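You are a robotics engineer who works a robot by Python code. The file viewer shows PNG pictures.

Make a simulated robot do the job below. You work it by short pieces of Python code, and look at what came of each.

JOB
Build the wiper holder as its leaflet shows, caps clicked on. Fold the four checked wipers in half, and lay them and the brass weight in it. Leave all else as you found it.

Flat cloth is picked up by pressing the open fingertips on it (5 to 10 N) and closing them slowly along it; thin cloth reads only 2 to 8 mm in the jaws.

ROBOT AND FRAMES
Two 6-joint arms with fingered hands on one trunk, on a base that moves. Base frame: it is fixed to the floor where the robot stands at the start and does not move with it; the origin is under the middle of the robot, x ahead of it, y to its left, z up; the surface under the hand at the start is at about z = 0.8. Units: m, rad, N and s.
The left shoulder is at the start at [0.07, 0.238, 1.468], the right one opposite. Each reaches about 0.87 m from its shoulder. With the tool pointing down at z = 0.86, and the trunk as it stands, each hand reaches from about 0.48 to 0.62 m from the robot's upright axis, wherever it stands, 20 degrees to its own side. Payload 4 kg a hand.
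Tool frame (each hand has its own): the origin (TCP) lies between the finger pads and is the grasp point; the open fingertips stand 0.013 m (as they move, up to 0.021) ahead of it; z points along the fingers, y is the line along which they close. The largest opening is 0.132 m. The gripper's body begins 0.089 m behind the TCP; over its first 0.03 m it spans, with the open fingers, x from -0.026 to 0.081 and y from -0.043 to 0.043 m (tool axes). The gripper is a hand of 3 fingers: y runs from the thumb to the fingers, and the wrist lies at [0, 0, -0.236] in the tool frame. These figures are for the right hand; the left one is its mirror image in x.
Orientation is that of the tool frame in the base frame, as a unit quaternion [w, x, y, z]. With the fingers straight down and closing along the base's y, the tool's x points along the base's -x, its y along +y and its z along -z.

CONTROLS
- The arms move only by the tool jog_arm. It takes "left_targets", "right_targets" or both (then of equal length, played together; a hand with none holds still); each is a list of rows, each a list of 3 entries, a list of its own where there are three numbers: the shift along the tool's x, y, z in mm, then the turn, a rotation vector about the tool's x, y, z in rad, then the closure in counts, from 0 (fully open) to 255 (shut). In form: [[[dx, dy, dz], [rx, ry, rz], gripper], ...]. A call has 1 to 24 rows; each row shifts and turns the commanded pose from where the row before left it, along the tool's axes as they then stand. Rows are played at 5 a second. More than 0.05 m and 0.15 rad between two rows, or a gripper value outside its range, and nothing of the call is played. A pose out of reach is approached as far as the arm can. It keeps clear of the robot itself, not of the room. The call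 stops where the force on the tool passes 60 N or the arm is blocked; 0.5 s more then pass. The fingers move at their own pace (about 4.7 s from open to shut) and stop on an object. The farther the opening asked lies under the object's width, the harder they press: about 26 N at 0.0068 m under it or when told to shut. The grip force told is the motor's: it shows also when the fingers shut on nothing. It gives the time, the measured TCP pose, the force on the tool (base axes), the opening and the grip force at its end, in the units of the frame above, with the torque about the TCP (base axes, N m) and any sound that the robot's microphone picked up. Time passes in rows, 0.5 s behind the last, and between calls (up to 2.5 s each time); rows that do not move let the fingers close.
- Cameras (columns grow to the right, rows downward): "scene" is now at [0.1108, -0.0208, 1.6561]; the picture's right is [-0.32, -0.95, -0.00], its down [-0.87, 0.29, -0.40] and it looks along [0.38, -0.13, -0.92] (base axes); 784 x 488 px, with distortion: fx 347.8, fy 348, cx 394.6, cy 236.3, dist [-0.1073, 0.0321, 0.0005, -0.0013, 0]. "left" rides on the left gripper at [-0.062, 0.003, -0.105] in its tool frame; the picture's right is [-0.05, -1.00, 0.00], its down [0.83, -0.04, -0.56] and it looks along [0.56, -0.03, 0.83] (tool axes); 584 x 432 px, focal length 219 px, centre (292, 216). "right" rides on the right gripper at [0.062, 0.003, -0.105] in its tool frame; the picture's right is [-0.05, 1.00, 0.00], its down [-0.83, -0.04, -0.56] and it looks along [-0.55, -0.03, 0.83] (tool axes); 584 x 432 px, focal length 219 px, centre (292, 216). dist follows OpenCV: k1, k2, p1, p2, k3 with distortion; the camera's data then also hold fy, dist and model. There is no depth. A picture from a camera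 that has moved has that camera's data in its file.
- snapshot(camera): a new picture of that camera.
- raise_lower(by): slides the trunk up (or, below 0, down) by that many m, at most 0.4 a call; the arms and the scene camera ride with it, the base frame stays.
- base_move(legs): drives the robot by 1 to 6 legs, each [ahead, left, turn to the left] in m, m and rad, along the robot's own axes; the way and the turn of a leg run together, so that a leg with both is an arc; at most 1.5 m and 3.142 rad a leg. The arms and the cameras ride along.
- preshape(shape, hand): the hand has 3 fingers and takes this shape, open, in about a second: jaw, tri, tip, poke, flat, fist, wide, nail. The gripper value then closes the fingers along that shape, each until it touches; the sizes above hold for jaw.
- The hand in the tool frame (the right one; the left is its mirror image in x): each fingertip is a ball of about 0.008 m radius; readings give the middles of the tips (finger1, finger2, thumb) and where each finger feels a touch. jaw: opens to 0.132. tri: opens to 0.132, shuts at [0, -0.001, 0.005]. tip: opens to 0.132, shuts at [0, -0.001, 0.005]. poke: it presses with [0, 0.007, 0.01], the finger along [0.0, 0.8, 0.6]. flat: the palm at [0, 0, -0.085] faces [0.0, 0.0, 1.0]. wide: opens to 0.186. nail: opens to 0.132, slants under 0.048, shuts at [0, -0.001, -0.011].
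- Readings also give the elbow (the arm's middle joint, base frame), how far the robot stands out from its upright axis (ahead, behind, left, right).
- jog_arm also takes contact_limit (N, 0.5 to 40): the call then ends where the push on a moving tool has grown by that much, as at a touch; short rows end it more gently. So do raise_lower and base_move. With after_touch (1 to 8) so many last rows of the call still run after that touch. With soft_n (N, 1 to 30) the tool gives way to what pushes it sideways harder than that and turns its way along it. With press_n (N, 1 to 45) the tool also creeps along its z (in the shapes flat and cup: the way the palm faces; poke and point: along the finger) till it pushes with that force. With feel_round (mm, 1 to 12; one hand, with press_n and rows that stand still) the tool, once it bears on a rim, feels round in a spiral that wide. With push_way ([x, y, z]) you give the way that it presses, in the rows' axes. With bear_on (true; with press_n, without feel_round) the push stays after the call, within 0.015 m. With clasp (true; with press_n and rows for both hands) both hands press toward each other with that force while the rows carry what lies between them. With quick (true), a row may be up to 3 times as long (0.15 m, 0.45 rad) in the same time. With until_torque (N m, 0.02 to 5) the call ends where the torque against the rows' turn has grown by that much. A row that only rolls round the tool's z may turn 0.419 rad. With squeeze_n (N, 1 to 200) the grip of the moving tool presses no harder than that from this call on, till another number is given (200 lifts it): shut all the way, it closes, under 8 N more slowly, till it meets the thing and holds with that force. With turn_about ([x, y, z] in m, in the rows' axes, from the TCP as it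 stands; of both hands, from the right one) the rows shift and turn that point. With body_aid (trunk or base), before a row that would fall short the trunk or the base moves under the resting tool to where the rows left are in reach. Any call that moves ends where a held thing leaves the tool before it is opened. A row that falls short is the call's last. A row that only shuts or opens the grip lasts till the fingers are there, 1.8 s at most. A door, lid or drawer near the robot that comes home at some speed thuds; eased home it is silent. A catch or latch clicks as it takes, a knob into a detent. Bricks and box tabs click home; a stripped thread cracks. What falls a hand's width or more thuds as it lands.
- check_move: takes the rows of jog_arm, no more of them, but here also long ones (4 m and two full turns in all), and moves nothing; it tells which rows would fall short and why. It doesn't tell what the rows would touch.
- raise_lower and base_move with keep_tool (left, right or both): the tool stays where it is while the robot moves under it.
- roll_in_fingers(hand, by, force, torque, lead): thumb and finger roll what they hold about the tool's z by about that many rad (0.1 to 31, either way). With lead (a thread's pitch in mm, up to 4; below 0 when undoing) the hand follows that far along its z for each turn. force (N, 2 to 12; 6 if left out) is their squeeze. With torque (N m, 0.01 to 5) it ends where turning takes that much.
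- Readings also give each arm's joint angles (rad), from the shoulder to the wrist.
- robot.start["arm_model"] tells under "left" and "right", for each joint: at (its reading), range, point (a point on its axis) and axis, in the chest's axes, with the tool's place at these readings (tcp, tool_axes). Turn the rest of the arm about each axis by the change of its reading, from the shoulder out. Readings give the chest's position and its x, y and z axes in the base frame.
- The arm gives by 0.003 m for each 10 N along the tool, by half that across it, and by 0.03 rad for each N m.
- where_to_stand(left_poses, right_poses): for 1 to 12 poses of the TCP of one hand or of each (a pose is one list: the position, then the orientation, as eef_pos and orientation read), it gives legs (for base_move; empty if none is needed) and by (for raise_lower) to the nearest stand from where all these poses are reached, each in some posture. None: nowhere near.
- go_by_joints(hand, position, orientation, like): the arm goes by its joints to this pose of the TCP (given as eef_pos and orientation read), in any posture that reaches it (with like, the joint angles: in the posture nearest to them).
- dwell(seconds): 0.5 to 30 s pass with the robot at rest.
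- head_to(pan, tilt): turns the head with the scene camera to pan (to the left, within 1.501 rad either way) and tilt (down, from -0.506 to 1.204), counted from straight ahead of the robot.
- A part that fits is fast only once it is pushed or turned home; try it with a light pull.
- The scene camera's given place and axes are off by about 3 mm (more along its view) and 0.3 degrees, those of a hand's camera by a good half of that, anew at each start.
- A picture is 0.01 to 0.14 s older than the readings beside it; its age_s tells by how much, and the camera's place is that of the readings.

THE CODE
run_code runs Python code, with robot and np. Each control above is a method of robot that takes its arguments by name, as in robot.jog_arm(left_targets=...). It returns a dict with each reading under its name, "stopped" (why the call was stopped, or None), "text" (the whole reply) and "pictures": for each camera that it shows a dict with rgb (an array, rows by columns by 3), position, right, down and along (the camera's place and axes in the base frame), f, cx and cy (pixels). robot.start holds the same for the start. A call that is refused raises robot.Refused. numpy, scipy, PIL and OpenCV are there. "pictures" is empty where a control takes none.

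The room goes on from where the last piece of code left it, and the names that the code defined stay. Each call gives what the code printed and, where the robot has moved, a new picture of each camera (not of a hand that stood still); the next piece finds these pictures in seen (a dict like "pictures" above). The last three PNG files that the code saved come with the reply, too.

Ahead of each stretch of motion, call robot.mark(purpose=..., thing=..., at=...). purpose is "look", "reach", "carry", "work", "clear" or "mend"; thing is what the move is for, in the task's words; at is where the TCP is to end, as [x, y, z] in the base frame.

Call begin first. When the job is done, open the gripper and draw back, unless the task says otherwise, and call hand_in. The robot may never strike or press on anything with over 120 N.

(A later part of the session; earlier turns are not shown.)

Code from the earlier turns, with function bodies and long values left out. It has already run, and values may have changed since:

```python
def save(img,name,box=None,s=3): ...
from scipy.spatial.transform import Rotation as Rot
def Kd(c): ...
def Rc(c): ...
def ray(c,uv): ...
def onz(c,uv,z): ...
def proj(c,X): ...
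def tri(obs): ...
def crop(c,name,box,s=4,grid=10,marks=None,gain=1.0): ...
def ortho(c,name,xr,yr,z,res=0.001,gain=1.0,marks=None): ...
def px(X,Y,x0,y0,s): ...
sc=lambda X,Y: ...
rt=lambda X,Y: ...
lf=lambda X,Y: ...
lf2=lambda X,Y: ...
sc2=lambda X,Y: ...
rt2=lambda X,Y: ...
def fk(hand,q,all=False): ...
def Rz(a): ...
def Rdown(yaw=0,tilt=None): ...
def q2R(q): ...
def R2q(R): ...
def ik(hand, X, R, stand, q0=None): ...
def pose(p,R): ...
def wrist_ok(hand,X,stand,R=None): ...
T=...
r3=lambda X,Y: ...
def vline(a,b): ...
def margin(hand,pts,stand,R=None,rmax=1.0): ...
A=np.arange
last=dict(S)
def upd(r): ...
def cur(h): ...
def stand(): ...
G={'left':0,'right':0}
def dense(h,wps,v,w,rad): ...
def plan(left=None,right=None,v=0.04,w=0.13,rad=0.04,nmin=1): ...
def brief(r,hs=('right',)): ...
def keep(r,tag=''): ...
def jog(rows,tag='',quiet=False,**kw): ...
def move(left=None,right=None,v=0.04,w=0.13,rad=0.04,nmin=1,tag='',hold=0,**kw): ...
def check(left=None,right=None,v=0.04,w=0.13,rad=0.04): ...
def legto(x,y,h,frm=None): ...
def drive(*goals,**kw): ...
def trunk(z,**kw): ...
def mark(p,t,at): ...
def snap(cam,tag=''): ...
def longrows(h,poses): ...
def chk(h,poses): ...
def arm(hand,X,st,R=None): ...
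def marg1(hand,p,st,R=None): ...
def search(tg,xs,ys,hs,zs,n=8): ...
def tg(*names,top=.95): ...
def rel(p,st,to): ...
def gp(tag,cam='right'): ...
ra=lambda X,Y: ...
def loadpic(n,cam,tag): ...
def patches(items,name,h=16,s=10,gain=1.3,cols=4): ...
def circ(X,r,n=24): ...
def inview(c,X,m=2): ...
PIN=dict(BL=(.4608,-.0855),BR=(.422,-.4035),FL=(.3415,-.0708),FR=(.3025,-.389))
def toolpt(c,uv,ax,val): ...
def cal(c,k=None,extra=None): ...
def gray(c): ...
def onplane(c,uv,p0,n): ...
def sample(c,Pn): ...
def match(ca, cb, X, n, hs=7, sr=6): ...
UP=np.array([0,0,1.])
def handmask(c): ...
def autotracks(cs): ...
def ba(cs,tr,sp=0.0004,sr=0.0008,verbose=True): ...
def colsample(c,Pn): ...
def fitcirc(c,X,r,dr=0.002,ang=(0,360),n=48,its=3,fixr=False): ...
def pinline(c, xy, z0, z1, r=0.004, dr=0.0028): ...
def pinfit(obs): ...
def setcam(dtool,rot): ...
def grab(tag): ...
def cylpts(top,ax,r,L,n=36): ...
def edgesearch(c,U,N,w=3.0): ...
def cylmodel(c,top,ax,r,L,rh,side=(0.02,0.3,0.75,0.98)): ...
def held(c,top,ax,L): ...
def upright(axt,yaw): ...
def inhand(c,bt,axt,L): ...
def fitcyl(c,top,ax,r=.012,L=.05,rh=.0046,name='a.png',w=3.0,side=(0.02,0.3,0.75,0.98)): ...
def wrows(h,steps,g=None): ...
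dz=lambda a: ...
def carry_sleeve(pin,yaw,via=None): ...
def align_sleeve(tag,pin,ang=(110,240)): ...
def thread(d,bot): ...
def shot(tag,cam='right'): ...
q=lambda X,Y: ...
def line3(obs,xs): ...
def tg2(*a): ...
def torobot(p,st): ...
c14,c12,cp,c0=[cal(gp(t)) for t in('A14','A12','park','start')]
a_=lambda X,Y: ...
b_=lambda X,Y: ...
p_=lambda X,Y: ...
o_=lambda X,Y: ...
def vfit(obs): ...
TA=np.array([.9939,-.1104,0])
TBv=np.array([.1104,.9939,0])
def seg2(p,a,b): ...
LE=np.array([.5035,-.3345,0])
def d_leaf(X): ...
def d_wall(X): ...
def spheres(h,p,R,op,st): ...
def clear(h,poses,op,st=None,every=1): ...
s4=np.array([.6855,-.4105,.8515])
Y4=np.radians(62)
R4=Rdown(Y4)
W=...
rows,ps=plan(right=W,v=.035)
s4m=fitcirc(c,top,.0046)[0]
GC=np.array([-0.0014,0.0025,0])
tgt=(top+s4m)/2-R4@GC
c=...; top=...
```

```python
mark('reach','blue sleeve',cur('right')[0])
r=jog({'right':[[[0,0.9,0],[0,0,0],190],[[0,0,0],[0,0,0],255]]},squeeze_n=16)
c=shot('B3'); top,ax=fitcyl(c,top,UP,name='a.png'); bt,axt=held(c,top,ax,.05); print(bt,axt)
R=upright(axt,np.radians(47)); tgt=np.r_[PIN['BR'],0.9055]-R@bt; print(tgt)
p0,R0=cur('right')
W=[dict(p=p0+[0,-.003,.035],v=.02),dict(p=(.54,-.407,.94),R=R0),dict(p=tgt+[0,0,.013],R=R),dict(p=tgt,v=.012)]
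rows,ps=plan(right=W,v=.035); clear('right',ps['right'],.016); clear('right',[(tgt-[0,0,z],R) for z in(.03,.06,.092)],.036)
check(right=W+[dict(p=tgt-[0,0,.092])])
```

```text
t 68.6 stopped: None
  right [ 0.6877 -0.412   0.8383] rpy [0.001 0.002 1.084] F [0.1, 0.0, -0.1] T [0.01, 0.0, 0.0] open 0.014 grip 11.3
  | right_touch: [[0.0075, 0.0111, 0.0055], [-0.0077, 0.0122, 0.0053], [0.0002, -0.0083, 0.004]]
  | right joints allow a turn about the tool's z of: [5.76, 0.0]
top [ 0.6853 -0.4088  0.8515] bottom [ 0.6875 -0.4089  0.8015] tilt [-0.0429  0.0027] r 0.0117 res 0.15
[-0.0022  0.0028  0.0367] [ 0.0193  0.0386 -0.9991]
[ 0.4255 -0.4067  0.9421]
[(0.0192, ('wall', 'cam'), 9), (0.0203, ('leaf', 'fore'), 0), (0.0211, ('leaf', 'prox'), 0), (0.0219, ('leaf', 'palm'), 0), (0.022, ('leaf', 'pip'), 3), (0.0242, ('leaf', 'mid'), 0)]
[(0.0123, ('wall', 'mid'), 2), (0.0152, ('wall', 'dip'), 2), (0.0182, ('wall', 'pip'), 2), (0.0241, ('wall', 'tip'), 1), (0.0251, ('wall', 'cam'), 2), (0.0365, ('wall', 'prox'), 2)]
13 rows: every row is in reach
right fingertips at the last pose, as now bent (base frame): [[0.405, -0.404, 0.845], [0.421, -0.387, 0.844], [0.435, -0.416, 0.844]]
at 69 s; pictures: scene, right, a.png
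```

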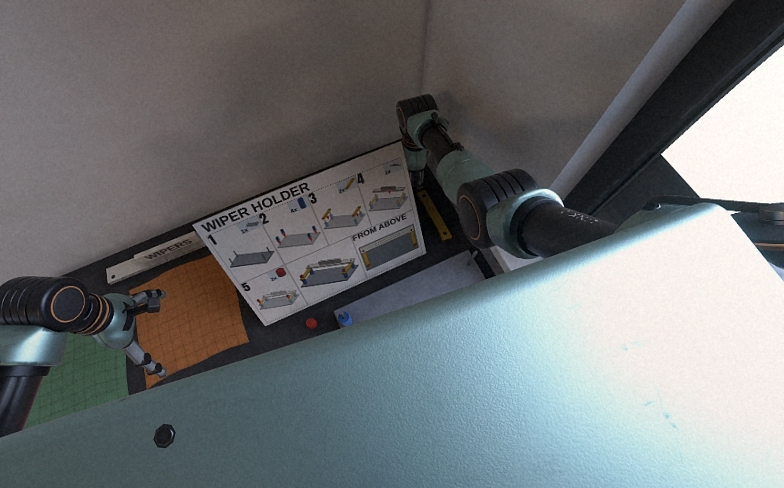

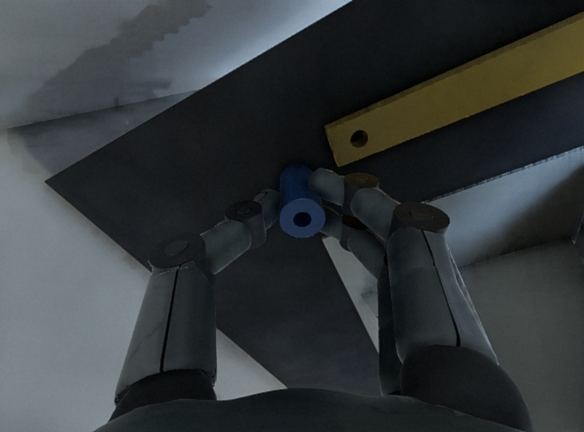

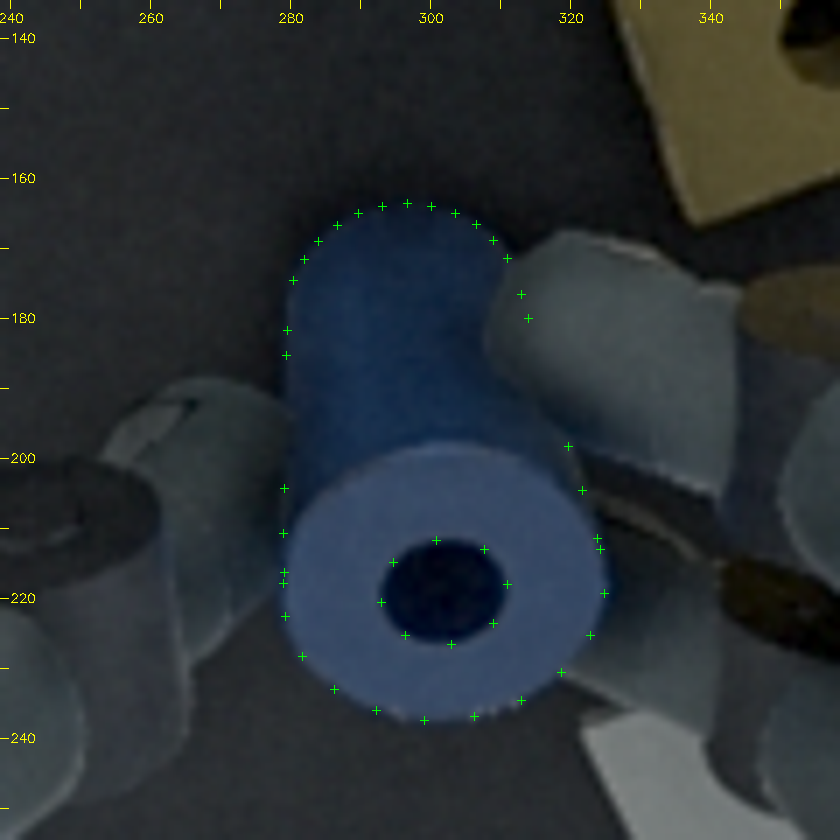

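```python
mark('carry','blue sleeve',tgt-[0,0,.092])
r=move(right=W,v=.033)
```

```text
t 71.4 stopped: None
  right [ 0.4253 -0.4065  0.9414] rpy [0.036 0.013 0.821] F [0.0, 0.2, -0.2] T [-0.02, -0.03, 0.0] open 0.014 grip 11.2
  | right_touch: [[0.0079, 0.0115, 0.0053], [-0.0083, 0.0103, 0.0044], [0.0008, -0.0084, 0.0033]]
  | right joints allow a turn about the tool's z of: [5.411, -0.524]
at 71 s; pictures: scene, right
```

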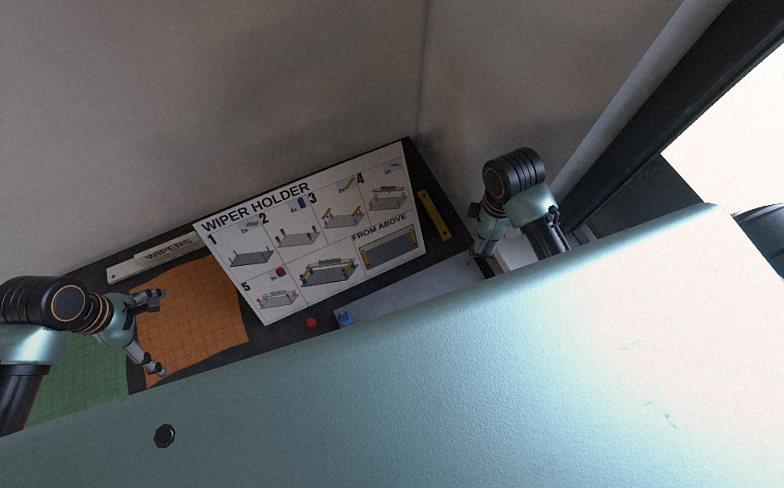

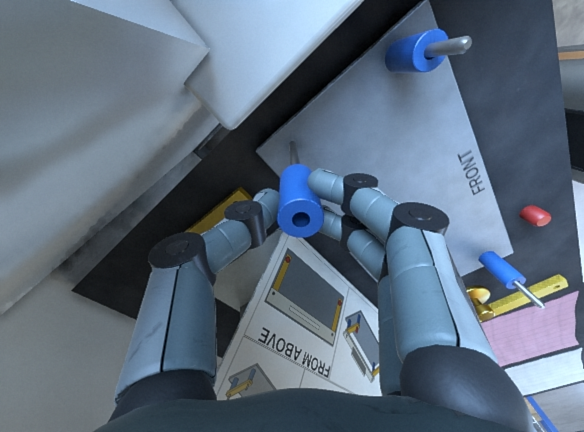

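```python
d,bot=align_sleeve('B4','BR',ang=(160,295))
```

```text
top [ 0.4245 -0.4033  0.9549] bottom [ 0.4241 -0.4024  0.9049] tilt [ 0.008  -0.0169] r 0.01172 res 0.25
pinline (array([ 0.4234, -0.4027]), array([-0.7902,  0.6129]), np.float64(0.006716478122002794)) base [ 0.4242 -0.402   0.813 ] prior [ 0.4234 -0.4027]
d [-0.0004  0.0001  0.    ]
at 71 s; pictures: a.png
```

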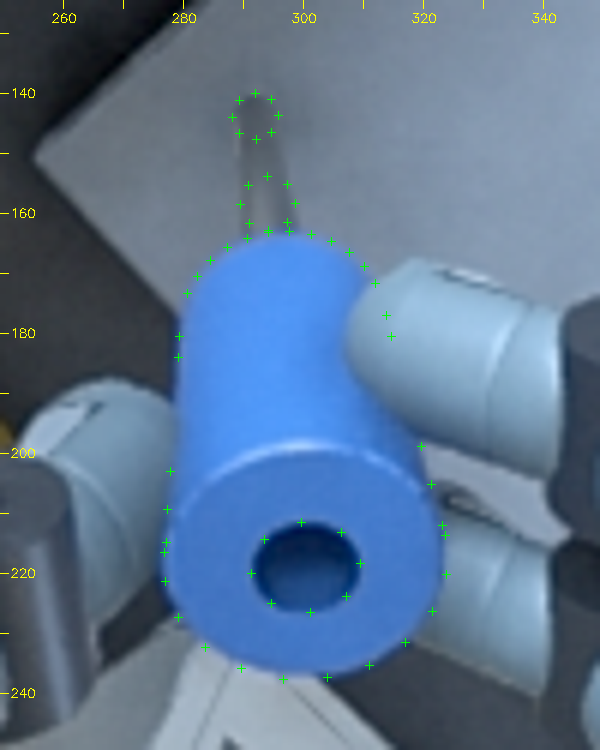

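```python
d+=np.array([-.0002,.0003,0])
r=thread(d,bot+[0,0,-.000])
B2a,B2b=np.array([.5215,-.4022,.8135]),np.array([.6402,-.4181,.8135])
bc=(B2a+B2b)/2; YB=np.arctan2(*(B2b-B2a)[[1,0]]); print(bc,YB)
RB_=Rdown(YB); lat=RB_[:,1]
p0,R0=cur('right')
W=[dict(p=p0+[0,0,.07],R=R0,g=195),dict(p=(.475,-.405,.925),R=Rdown(YB+.25),g=186),dict(p=np.r_[(bc-.016*lat-.055*TA)[:2],.89],R=RB_),dict(p=np.r_[(bc-.014*lat)[:2],.84],v=.02)]
rows,ps=plan(right=W,v=.033,rad=.025); clear('right',ps['right'],.036)
clear('right',[(np.r_[(bc-o*lat)[:2],z],RB_) for o,z in((.003,.83),(.003,.815))],.036)
```

```text
t 76.5 stopped: None
  right [ 0.4241 -0.4067  0.8497] rpy [0.036 0.013 0.821] F [-0.3, 1.0, 0.2] T [-0.01, -0.03, 0.01] open 0.014 grip 11.0
  | right_touch: [[0.0085, 0.0114, 0.0044], [-0.0076, 0.0101, 0.0055], [0.0002, -0.0079, 0.0044]]
  | right joints allow a turn about the tool's z of: [5.585, -0.349]
[ 0.5808 -0.4102  0.8135] -0.133158495749148
[(0.0155, ('wall', 'dip'), 0), (0.0177, ('leaf', 'pip'), 12), (0.0185, ('wall', 'mid'), 0), (0.0228, ('wall', 'pip'), 10), (0.0239, ('wall', 'tip'), 0), (0.0257, ('wall', 'cam'), 2)]
[(0.0163, ('leaf', 'pip'), 0), (0.0179, ('leaf', 'prox'), 0), (0.0237, ('leaf', 'palm'), 1), (0.0287, ('leaf', 'mid'), 0), (0.0337, ('leaf', 'wrist'), 1), (0.0351, ('wall', 'pip'), 1)]
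at 77 s; pictures: scene, right
```

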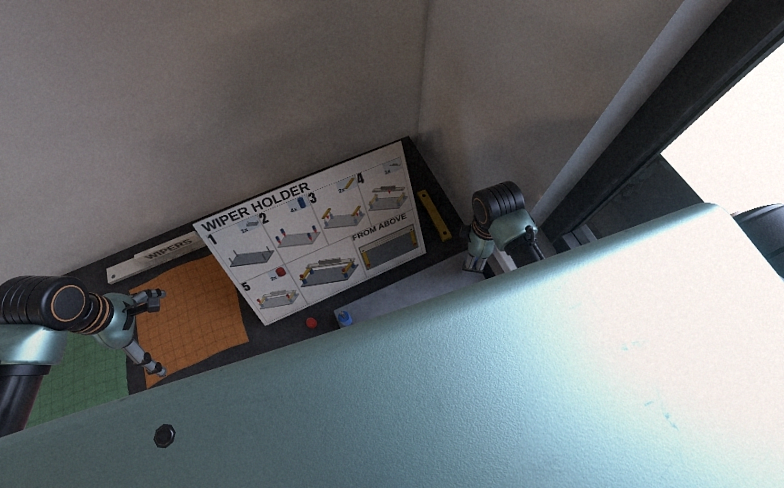

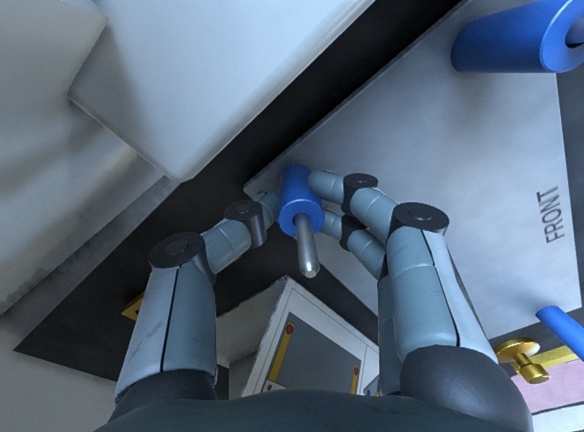

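```python
grab('B5')
W[0]['p']=p0+[0,0,.08]; W[1]['p']=(.475,-.405,.93)
mark('clear','blue sleeve',p0+[0,0,.08])
r=jog({'right':[[[0,0,0],[0,0,0],200]]})
mark('reach','yellow bar',np.r_[bc[:2],.815])
r=move(right=W,v=.033,rad=.025)
```

```text
t 77.7 stopped: None
  right [ 0.4238 -0.4068  0.8494] rpy [0.036 0.013 0.821] F [-0.1, 0.0, 0.1] T [0.0, -0.02, 0.01] open 0.0275 grip 0.1
  | right joints allow a turn about the tool's z of: [5.585, -0.349]
t 81.1 stopped: None
  right [ 0.5794 -0.424   0.8397] rpy [-0.004  0.006 -0.132] F [-0.1, 0.3, 0.2] T [-0.04, -0.04, 0.0] open 0.0365 grip 0.1
  | right joints allow a turn about the tool's z of: [4.538, -1.222]
at 81 s; pictures: scene, right
```

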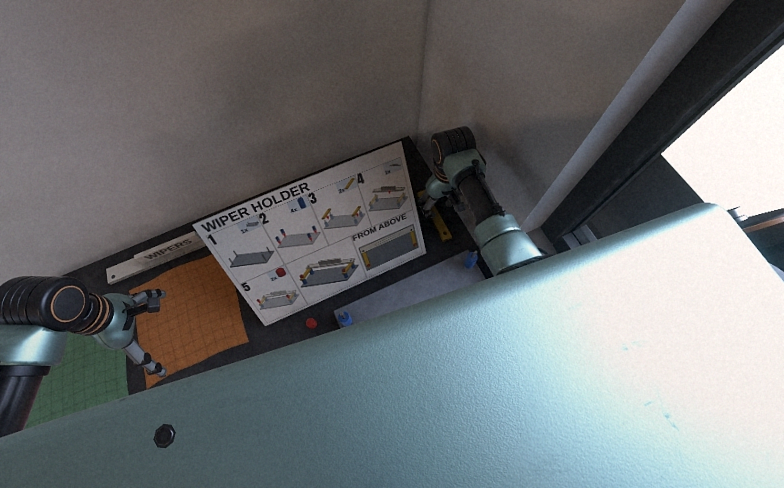

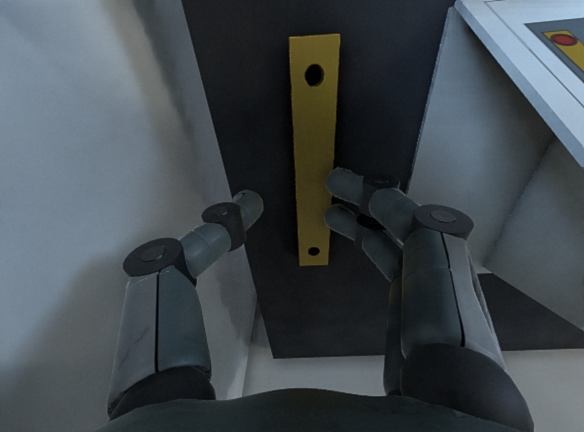

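```python
grab('B6'); c=cal(gp('B6'))
ha=fitcirc(c,B2a,.0048)[0]; hb=fitcirc(c,B2b,.0048)[0]; print(ha,hb,np.linalg.norm(hb-ha))
bc=(ha+hb)/2; YB=np.arctan2(*(hb-ha)[[1,0]]); RB_=Rdown(YB); lat=RB_[:,1]
tgt=bc-RB_@np.array([-.001,.001,0]); tgt[2]=.8175; print(tgt,YB)
mark('reach','yellow bar',tgt-[0,0,.003])
r=move(right=[dict(p=tgt+[0,0,.017],R=RB_,g=184),dict(p=tgt)],v=.01,rad=.006)
r=jog({'right':wrows('right',[dz(.001)]*5)},contact_limit=1.5)
```

```text
[ 0.5225 -0.402   0.8135] [ 0.6407 -0.4179  0.8135] 0.11921331998880409
[ 0.5805 -0.4108  0.8175] -0.13395580421516898
t 82.2 stopped: None
  right [ 0.5805 -0.4109  0.8176] rpy [ 0.004  0.002 -0.132] F [0.0, -0.2, 0.0] T [0.03, -0.01, 0.01] open 0.0372 grip 0.0
  | right joints allow a turn about the tool's z of: [4.538, -1.222]
t 83.7 stopped: stopped in row 5 (right hand): the force on the tool changed by as much as was asked; the commanded pose now lies on the row's line, as far along as the tool got
  right [ 0.5797 -0.4107  0.8149] rpy [ 0.004  0.    -0.132] F [-0.1, 0.0, -0.1] T [0.01, -0.03, 0.01] open 0.0372 grip 0.0
  | right joints allow a turn about the tool's z of: [4.538, -1.222]
  | stopped in row 5 (right hand): the force on the tool changed by as much as was asked; the commanded pose now lies on the row's line, as far along as the tool got
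at 84 s; pictures: scene, right
```

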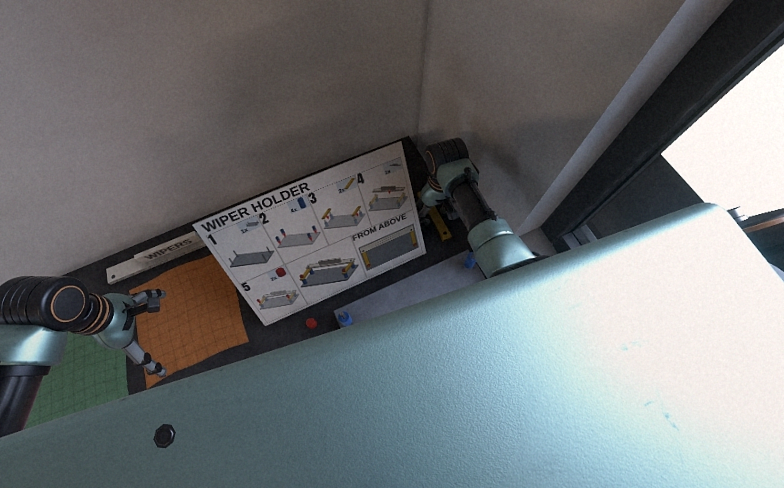

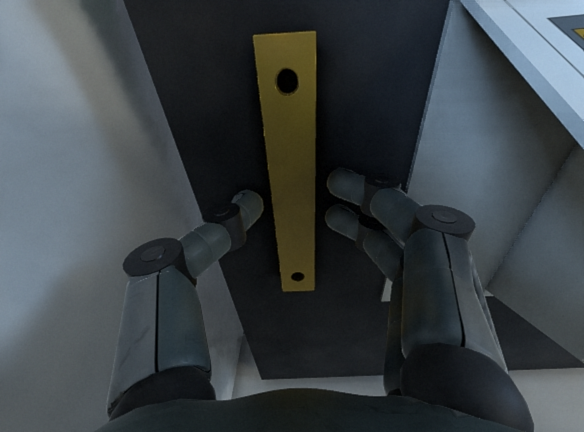

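```python
grab('B7'); c=cal(gp('B7')); print(fitcirc(c,ha,.0048),fitcirc(c,hb,.0048))
r=jog({'right':[[[0,0,0],[0,0,0],255]]},squeeze_n=14)
print(last['right_fingertips'])
c=shot('B8'); print(fitcirc(c,ha,.0048),fitcirc(c,hb,.0048))
crop(c,'a.png',(220,20,380,300),4.5,gain=2)
```

```text
(array([ 0.5219, -0.4022,  0.8135]), np.float64(0.004350824792486605), np.float64(8.024279629735825e-05)) (array([ 0.64  , -0.4183,  0.8135]), np.float64(0.004738320879928927), np.float64(0.00010147822172941034))
t 85.3 stopped: None
  right [ 0.58   -0.4108  0.8148] rpy [ 0.006  0.    -0.132] F [-0.2, 0.4, 0.2] T [0.02, -0.04, 0.01] open 0.0203 grip 13.7
  | right_touch: [[0.0122, 0.0121, 0.0044], [-0.0115, 0.0128, 0.0062], [-0.0008, -0.012, 0.0038]]
  | right joints allow a turn about the tool's z of: [4.538, -1.222]
[[0.0119, 0.0184, 0.0048], [-0.0127, 0.0173, 0.0054], [0.0001, -0.0183, 0.0042]]
(array([ 0.5223, -0.402 ,  0.8135]), np.float64(0.004387934343722756), np.float64(8.486137839578507e-05)) (array([ 0.6407, -0.4182,  0.8135]), np.float64(0.004820914551114502), np.float64(9.621778955802443e-05))
at 85 s; pictures: scene, right, a.png
```

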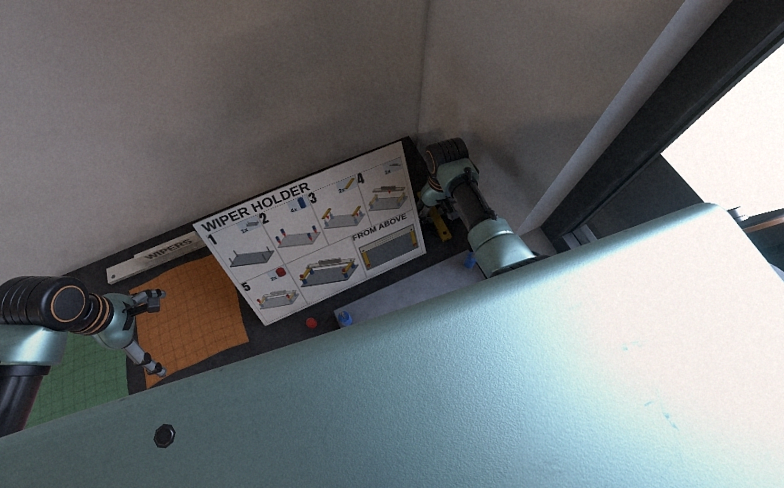

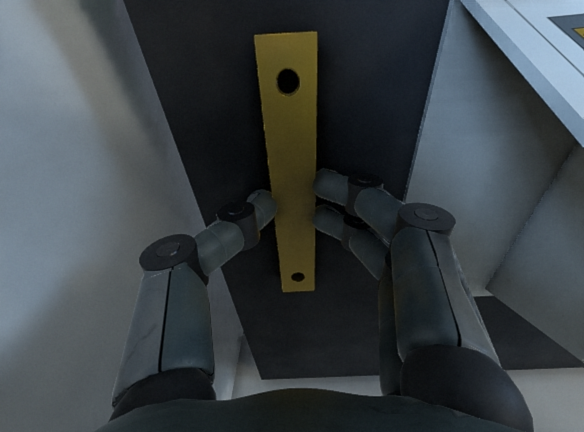

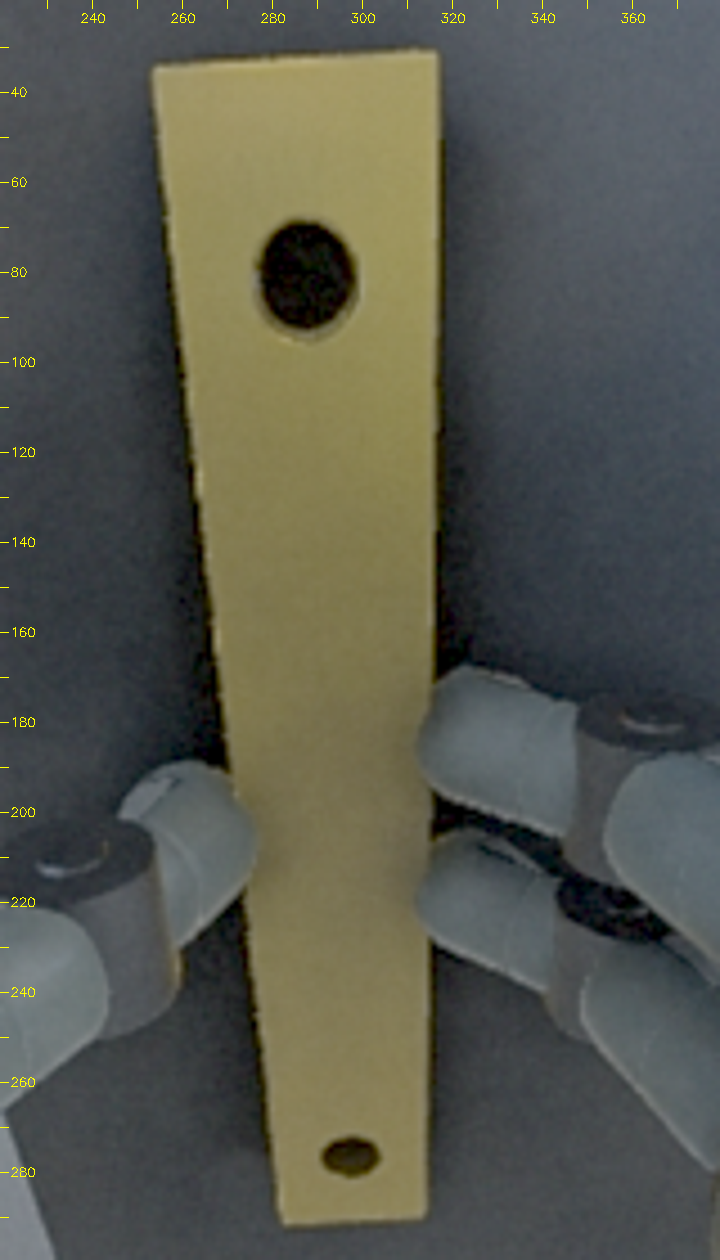

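```python
def holes_in_tool(c,guess,z,r=.0048):
    p,R=c['tcp']; return [R.T@(fitcirc(c,np.r_[g[:2],z],r)[0]-p) for g in guess]
def pose_for(ht,pins,ztop,tilt=None):
    # level tool pose that puts the held holes over the pins
    a=ht[1]-ht[0]; R0=Rdown(0); aw=R0@a; b=np.array(pins[1])-np.array(pins[0])
    yaw=np.arctan2(b[1],b[0])-np.arctan2(aw[1],aw[0]); yaw=(yaw+np.pi)%(2*np.pi)-np.pi
    R=Rdown(yaw)
    aw=R@a; hz=np.r_[aw[:2],0]; rv=np.cross(aw,hz)/np.linalg.norm(aw)/np.linalg.norm(hz); R=Rot.from_rotvec(rv).as_matrix()@R
    return np.r_[(np.array(pins[0])+np.array(pins[1]))/2,ztop]-R@((ht[0]+ht[1])/2),R
ht=holes_in_tool(c,(ha,hb),.813); print(ht,np.linalg.norm(ht[1]-ht[0]))
tgt,R=pose_for(ht,(PIN['FR'],PIN['BR']),.915); print(tgt)
p0,R0=cur('right')
W=[dict(p=p0+[0,0,.012],v=.01),dict(p=p0-.014*lat+[0,0,.035],v=.02),dict(p=p0-.016*lat-.045*TA+[0,0,.115]),dict(p=(.46,-.408,.932),R=R),dict(p=tgt+[0,0,.014]),dict(p=tgt,v=.01)]
rows,ps=plan(right=W,v=.033,rad=.025); clear('right',ps['right'],.021); clear('right',[(tgt-[0,0,.04],R)],.036)
check(right=W+[dict(p=tgt-[0,0,.04])],rad=.025)
mark('carry','yellow bar',tgt-[0,0,.04])
r=move(right=W,v=.033,rad=.025)
```

```text
[array([0.0584, 0.0009, 0.0017]), array([-0.0617,  0.0005,  0.0016])] 0.12009868065566978
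[ 0.3621 -0.3962  0.9167]
[(0.0185, ('leaf', 'pip'), 1), (0.0198, ('leaf', 'prox'), 0), (0.0222, ('leaf', 'palm'), 0), (0.0253, ('wall', 'pip'), 4), (0.0313, ('leaf', 'mid'), 1), (0.0333, ('leaf', 'wrist'), 0)]
[(0.0123, ('wall', 'dip'), 0), (0.0169, ('wall', 'tip'), 0), (0.0195, ('wall', 'mid'), 0), (0.0327, ('wall', 'pip'), 0), (0.0576, ('wall', 'prox'), 0), (0.0588, ('wall', 'wrist'), 0)]
13 rows: every row is in reach
right fingertips at the last pose, as now bent (base frame): [[0.352, -0.375, 0.87], [0.376, -0.379, 0.871], [0.36, -0.413, 0.872]]
t 88.4 stopped: None
  right [ 0.3619 -0.3943  0.9153] rpy [-0.008 -0.004 -0.124] F [-0.2, 0.1, -0.2] T [-0.01, -0.04, 0.0] open 0.0205 grip 13.6
  | right_touch: [[0.0114, 0.0116, 0.0053], [-0.0115, 0.0122, 0.0054], [-0.0004, -0.0116, 0.0044]]
  | right joints allow a turn about the tool's z of: [4.363, -1.396]
at 88 s; pictures: scene, right
```

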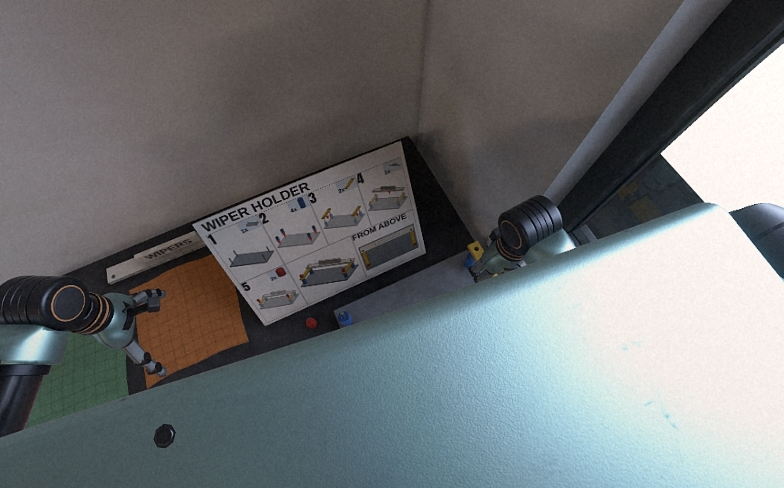

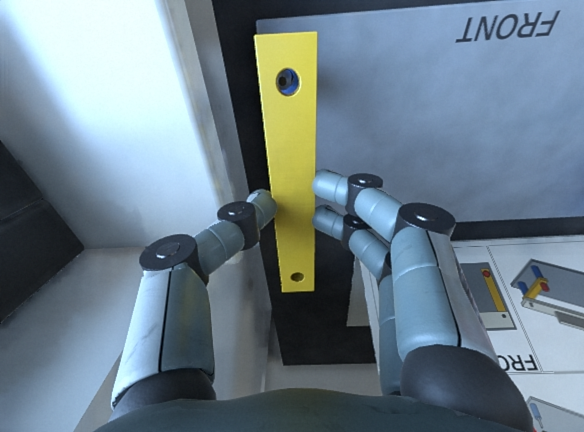

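```python
grab('B9'); c=cal(gp('B9')); p,R=c['tcp']; print(p,Rot.from_matrix(R@np.diag([-1.,1,-1])).as_euler('xyz'))
hw=[p+R@h for h in ht]; hm=[fitcirc(c,h,.0048) for h in hw]; print(hw,hm)
crop(c,'a.png',(262,55,312,105),16,gain=1.3,marks=np.vstack([proj(c,circ(hw[0],.0048,12)),proj(c,circ((*PIN['FR'],.8975),.0018,8))]))
print('plate corner',onz(c,(257,20),.813))
```

```text
[ 0.3619 -0.3942  0.9154] [-0.007  -0.0035 -0.1236]
[array([ 0.3041, -0.386 ,  0.9135]), array([ 0.4232, -0.4012,  0.914 ])] [(array([ 0.3045, -0.3862,  0.9135]), np.float64(0.004954533502741696), np.float64(2.8219772783910548e-05)), (array([ 0.4231, -0.4017,  0.914 ]), np.float64(0.004792905950194486), np.float64(0.00010296294824248958))]
plate corner [ 0.268  -0.4033  0.813 ]
at 88 s; pictures: a.png
```

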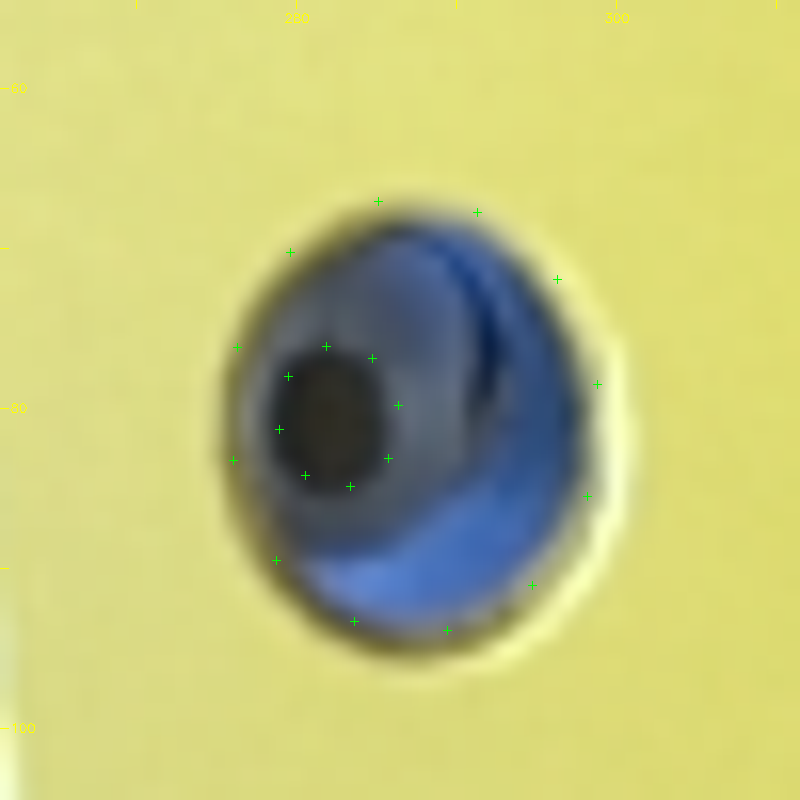

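```python
PIN['FR']=np.array([.3043,-.3890])
def relmove(h,frm,to,n=1,g=None):
    (p,R),(p2,R2)=frm,to
    rv=Rot.from_matrix(R.T@R2).as_rotvec()/n; rows=[]
    for i in range(n):
        Ri=R@Rot.from_rotvec(rv*i).as_matrix(); rows.append([[float(a) for a in Ri.T@(p2-p)/n*1000],[float(a) for a in rv],G[h] if g is None else g])
    return rows
ht=[R.T@(h[0]-p) for h in hm]
tgt,Rt=pose_for(ht,(PIN['FR'],PIN['BR']),.9118); print(tgt)
mark('carry','yellow bar',tgt-[0,0,.037])
r=jog({'right':relmove('right',(p,R),(tgt,Rt),1)})
c=shot('B10'); p,R=c['tcp']; hw=[p+R@h for h in ht]; hm=[fitcirc(c,h,.0048)[0] for h in hw]; print(hm,PIN['FR'],PIN['BR'])
crop(c,'a.png',(262,55,312,105),12,gain=1.3,marks=np.vstack([proj(c,circ(hw[0],.0048,12)),proj(c,circ((*PIN['FR'],.8975),.0018,8))]))
```

```text
[ 0.362  -0.3961  0.9135]
t 89.1 stopped: None
  right [ 0.3618 -0.3972  0.9135] rpy [ 0.006  0.    -0.106] F [-0.2, 0.0, -0.5] T [0.0, -0.04, 0.01] open 0.0205 grip 14.1
  | right_touch: [[0.012, 0.012, 0.0056], [-0.0105, 0.012, 0.0057], [0.0, -0.0122, 0.0041]]
  | right joints allow a turn about the tool's z of: [4.363, -1.396]
[array([ 0.3045, -0.39  ,  0.9118]), array([ 0.4233, -0.4034,  0.9117])] [ 0.3043 -0.389 ] [ 0.4234 -0.4027]
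at 89 s; pictures: scene, a.png
```

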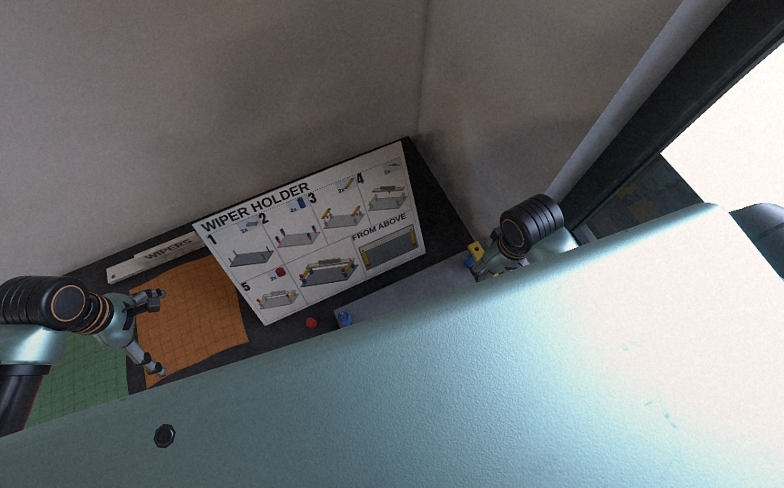

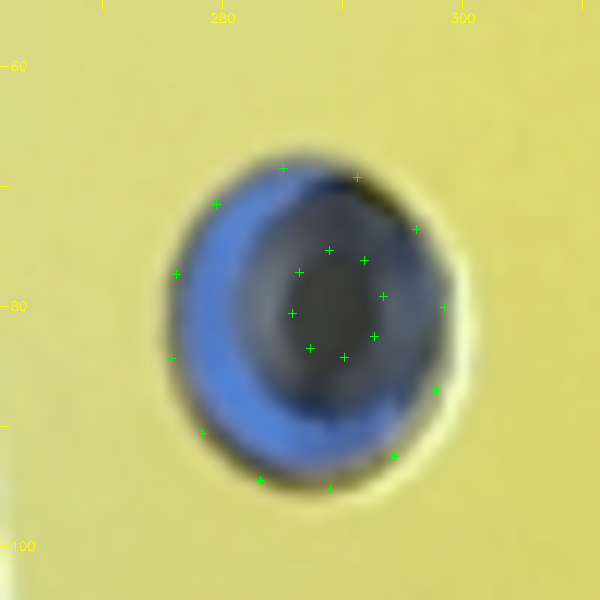

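```python
steps=[np.array([0,.0006,-.001])]+[dz(.0015)]*5+[dz(.0245)]+[dz(.0012)]*4
mark('carry','yellow bar',cur('right')[0]+np.sum(steps,0))
r=jog({'right':wrows('right',steps)},contact_limit=3.5)
```

```text
t 92.4 stopped: None
  right [ 0.3623 -0.3962  0.8762] rpy [ 0.004  0.    -0.106] F [-0.3, 0.3, 1.0] T [-0.03, -0.03, 0.0] open 0.0203 grip 14.0
  | right_touch: [[0.0114, 0.0109, 0.004], [-0.0115, 0.0113, 0.0049], [0.0001, -0.0129, 0.0038]]
  | right joints allow a turn about the tool's z of: [4.538, -1.396]
at 92 s; pictures: scene, right
```

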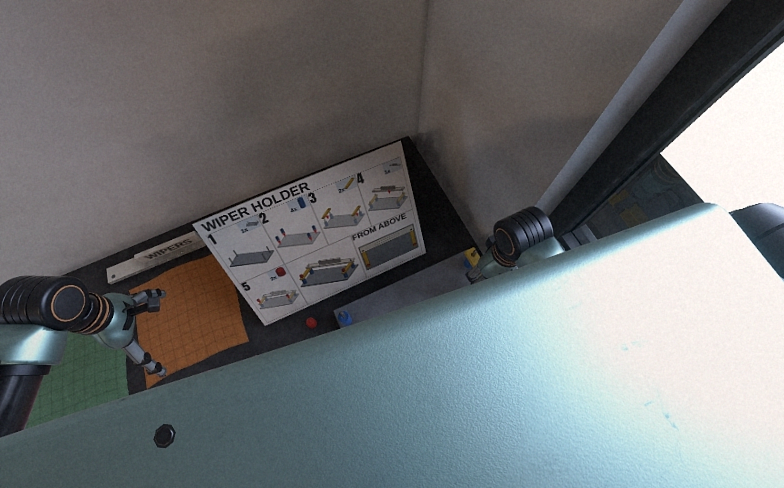

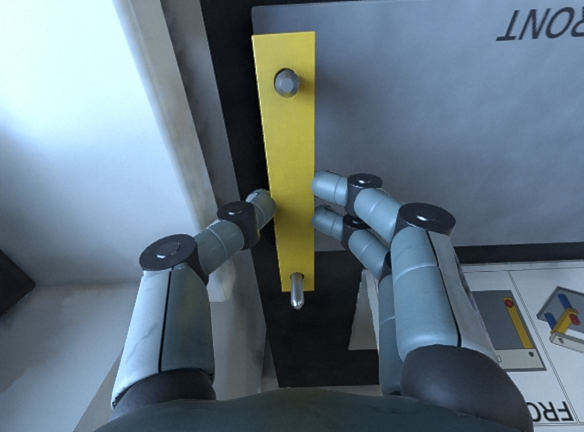

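```python
grab('B11')
T.update(bar1=(.343,.097,.815),LB=(.401,-.078,.876),railp=(.865,.225,.84))
print(search(tg2(('bar1',(.815,.93)),('LB',(.876,.93))),A(-.1,.21,.03),A(.15,.37,.03),A(-.1,.41,.05),(1.40,1.43),12))
print(search(tg2(('railp',(.835,.93))),A(.1,.261,.02),A(.2,.37,.03),A(0,.41,.05),(1.31,1.34,1.37,1.40),12))
cl=gp('B0','left'); crop(cl,'a.png',(0,40,160,240),6,gain=1.3)
crop(gp('A14','scene'),'b.png',(270,80,410,130),10,gain=1.3)
```

```text
[[ 0.24  -0.1    0.36   0.05   1.43 ]
 [ 0.228 -0.1    0.33   0.1    1.43 ]
 [ 0.224 -0.07   0.36   0.05   1.43 ]
 [ 0.216 -0.07   0.33   0.1    1.43 ]
 [ 0.214 -0.1    0.36   0.1    1.43 ]
 [ 0.208 -0.1    0.3    0.15   1.43 ]
 [ 0.207 -0.01   0.36   0.     1.43 ]
 [ 0.205 -0.04   0.36   0.05   1.43 ]
 [ 0.204 -0.1    0.33   0.15   1.43 ]
 [ 0.202 -0.04   0.36   0.     1.43 ]
 [ 0.202 -0.07   0.3    0.15   1.43 ]
 [ 0.197 -0.07   0.36   0.     1.43 ]]
[[0.274 0.26  0.35  0.35  1.4  ]
 [0.27  0.26  0.35  0.4   1.4  ]
 [0.267 0.26  0.32  0.4   1.4  ]
 [0.265 0.26  0.32  0.35  1.4  ]
 [0.259 0.26  0.29  0.4   1.4  ]
 [0.254 0.24  0.35  0.4   1.4  ]
 [0.247 0.26  0.35  0.3   1.4  ]
 [0.244 0.22  0.35  0.4   1.37 ]
 [0.237 0.24  0.32  0.4   1.4  ]
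 [0.236 0.22  0.32  0.4   1.37 ]
 [0.233 0.24  0.35  0.3   1.37 ]
 [0.233 0.24  0.29  0.35  1.37 ]]
at 92 s; pictures: a.png, b.png
```

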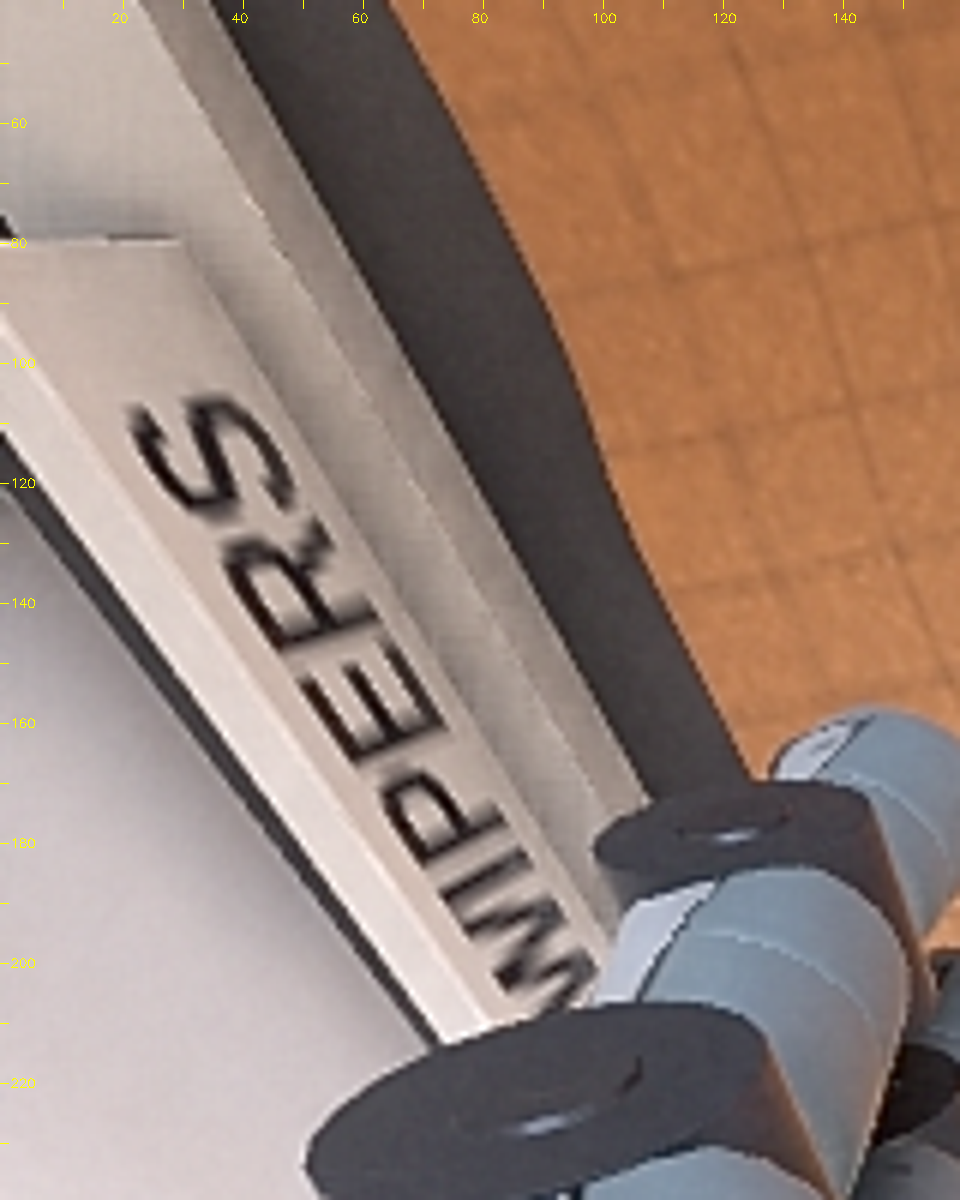

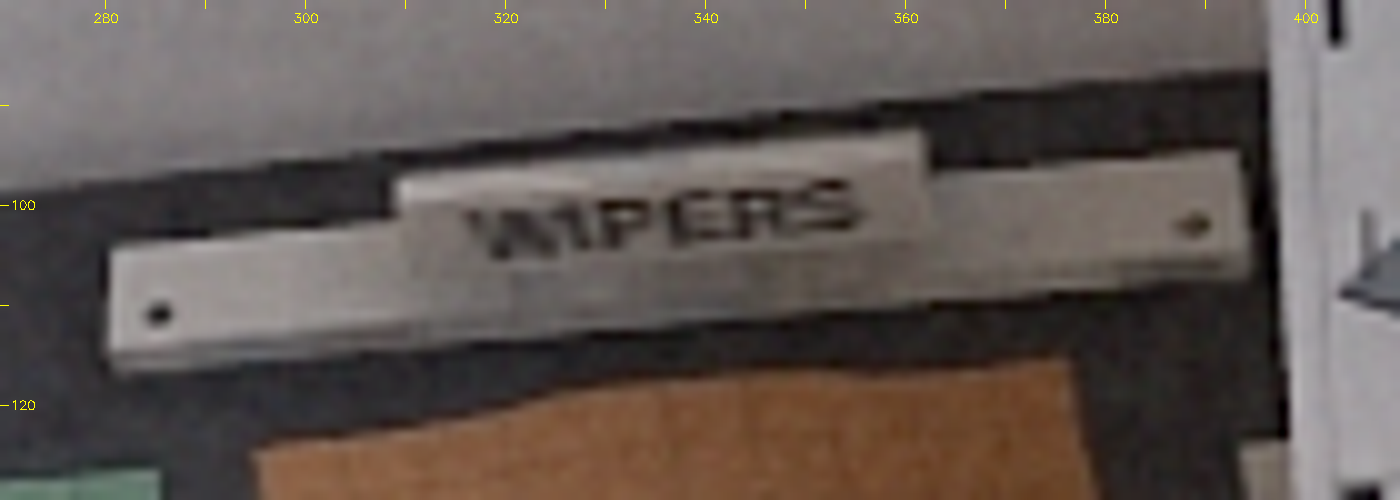

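```python
stD=(-0.01,0.33,0.06)
B1a,B1b=np.array([.2836,.100,.813]),np.array([.4032,.0938,.813]); YB1=np.arctan2(*(B1b-B1a)[[1,0]]); bc=(B1a+B1b)/2
print([round(float(marg1('right',(T[k][0],T[k][1],z),stD+(1.43,))),3) for k,z in(('bar1',.815),('bar1',.93),('LB',.876),('LB',.93))])
st=stand(); pr=rel(np.r_[bc[:2],.935],stD,st); print(pr)
p0,R0=cur('right')
W=[dict(p=p0+[0,0,.05],R=R0,g=192),dict(p=pr,R=Rdown(YB1+st[2]-stD[2]),g=175)]
rows,ps=plan(right=W,v=.033,rad=.02); clear('right',ps['right'],.033); check(right=W)
mark('clear','yellow bar',p0+[0,0,.05])
r=jog({'right':[[[0,0,0],[0,0,0],195]]})
mark('reach','yellow bar',np.r_[bc[:2],.935])
r=move(right=W,v=.033,rad=.02)
r=drive(stD)
```

```text
[0.183, 0.204, 0.233, 0.201]
[ 0.4466 -0.3871  0.935 ]
[(0.0199, ('wall', 'tip'), 0), (0.0264, ('wall', 'dip'), 0), (0.0361, ('wall', 'mid'), 0), (0.0412, ('wall', 'pip'), 2), (0.05, ('wall', 'prox'), 2), (0.0531, ('wall', 'wrist'), 2)]
5 rows: every row is in reach
right fingertips at the last pose, as now bent (base frame): [[0.441, -0.367, 0.93], [0.463, -0.375, 0.929], [0.44, -0.405, 0.93]]
t 93.6 stopped: None
  right [ 0.3622 -0.396   0.8761] rpy [ 0.006  0.    -0.106] F [0.0, 0.0, 0.1] T [0.0, -0.01, 0.0] open 0.0302 grip 0.0
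  | right joints allow a turn about the tool's z of: [4.538, -1.396]
t 95.1 stopped: None
  right [ 0.4465 -0.3871  0.935 ] rpy [-0.005  0.005 -0.348] F [-0.1, 0.0, -0.2] T [0.0, -0.03, 0.0] open 0.0405 grip 0.2
  | right joints allow a turn about the tool's z of: [4.363, -1.571]
t 98.3 stopped: None
  left [0.298  0.7328 0.9631] rpy [-0.001 -0.001 -1.496] F [0.2, 0.4, 0.2] T [-0.07, 0.03, 0.0] open 0.132 grip 0.0
  right [0.3477 0.0968 0.9351] rpy [-0.002 -0.    -0.036] F [-0.2, 0.0, 0.0] T [0.01, -0.05, -0.01] open 0.0408 grip 0.1
stand (-0.0126, 0.3279, 0.076, 1.4301) [0.42, 0.26, 0.54, 0.33]
at 98 s; pictures: scene, right, left
```

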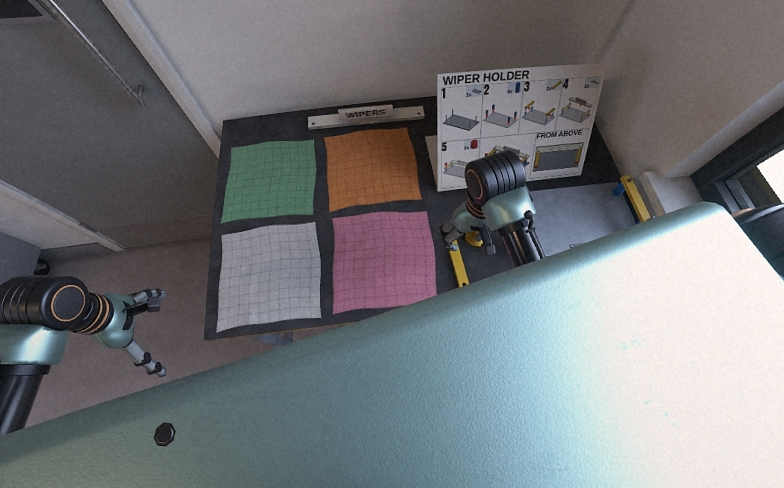

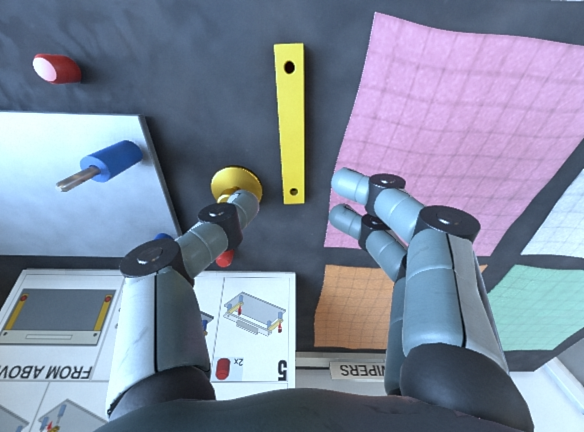

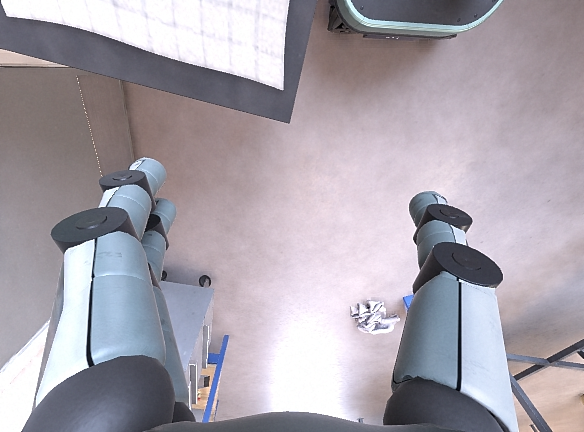

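```python
grab('D0'); c=cal(gp('D0'))
ha=fitcirc(c,B1a,.0048)[0]; hb=fitcirc(c,B1b,.0048)[0]; print(ha,hb,np.linalg.norm(hb-ha))
print('FL',pinline(c,PIN['FL'],.866,.892))
bc=(ha+hb)/2; YB=np.arctan2(*(hb-ha)[[1,0]]); RB_=Rdown(YB)
tgt=bc-RB_@np.array([-.001,.0006,0]); tgt[2]=.818; print(tgt,YB)
mark('reach','yellow bar',tgt-[0,0,.003])
r=move(right=[dict(p=tgt+[0,0,.03],R=RB_,g=186),dict(p=tgt,v=.013)],v=.03,rad=.006)
c=shot('D1'); ht=holes_in_tool(c,(ha,hb),.813); print(ht)
p,R=c['tcp']; e=R@np.array([0,(ht[0][1]+ht[1][1])/2-.0006,0]); 
if abs(np.linalg.norm(e))<.003:
    r=jog({'right':wrows('right',[e*.7+dz(.001)]+[dz(.001)]*4)},contact_limit=1.5)
    r=jog({'right':[[[0,0,0],[0,0,0],255]]},squeeze_n=14)
```

```text
[0.2841 0.0997 0.813 ] [0.4033 0.0933 0.813 ] 0.1193847336324248
FL (array([ 0.3414, -0.0709]), array([0.9512, 0.3087]), np.float64(0.007601938910393775))
[0.3427 0.0959 0.818 ] -0.053771404422438884
t 100.0 stopped: None
  right [0.3432 0.0959 0.818 ] rpy [ 0.002  0.    -0.054] F [-0.2, 0.2, -0.1] T [-0.02, -0.05, 0.0] open 0.0357 grip 0.0
  | right joints allow a turn about the tool's z of: [4.363, -1.571]
[array([0.0597, 0.0011, 0.005 ]), array([-0.0592,  0.0014,  0.005 ])]
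t 101.6 stopped: stopped in row 5 (right hand): the force on the tool changed by as much as was asked; the commanded pose now lies on the row's line, as far along as the tool got
  right [0.343  0.0957 0.8152] rpy [ 0.004  0.    -0.054] F [0.0, 0.2, 0.0] T [-0.02, 0.0, 0.0] open 0.0357 grip 0.2
  | right joints allow a turn about the tool's z of: [4.363, -1.571]
  | stopped in row 5 (right hand): the force on the tool changed by as much as was asked; the commanded pose now lies on the row's line, as far along as the tool got
t 103.3 stopped: None
  right [0.3429 0.096  0.8152] rpy [ 0.004  0.    -0.054] F [0.0, 0.3, 0.0] T [-0.02, -0.01, 0.01] open 0.0195 grip 14.4
  | right_touch: [[0.0103, 0.012, 0.0048], [-0.0115, 0.012, 0.0048], [-0.0001, -0.0125, 0.0042]]
  | right joints allow a turn about the tool's z of: [4.363, -1.571]
at 103 s; pictures: scene, right
```

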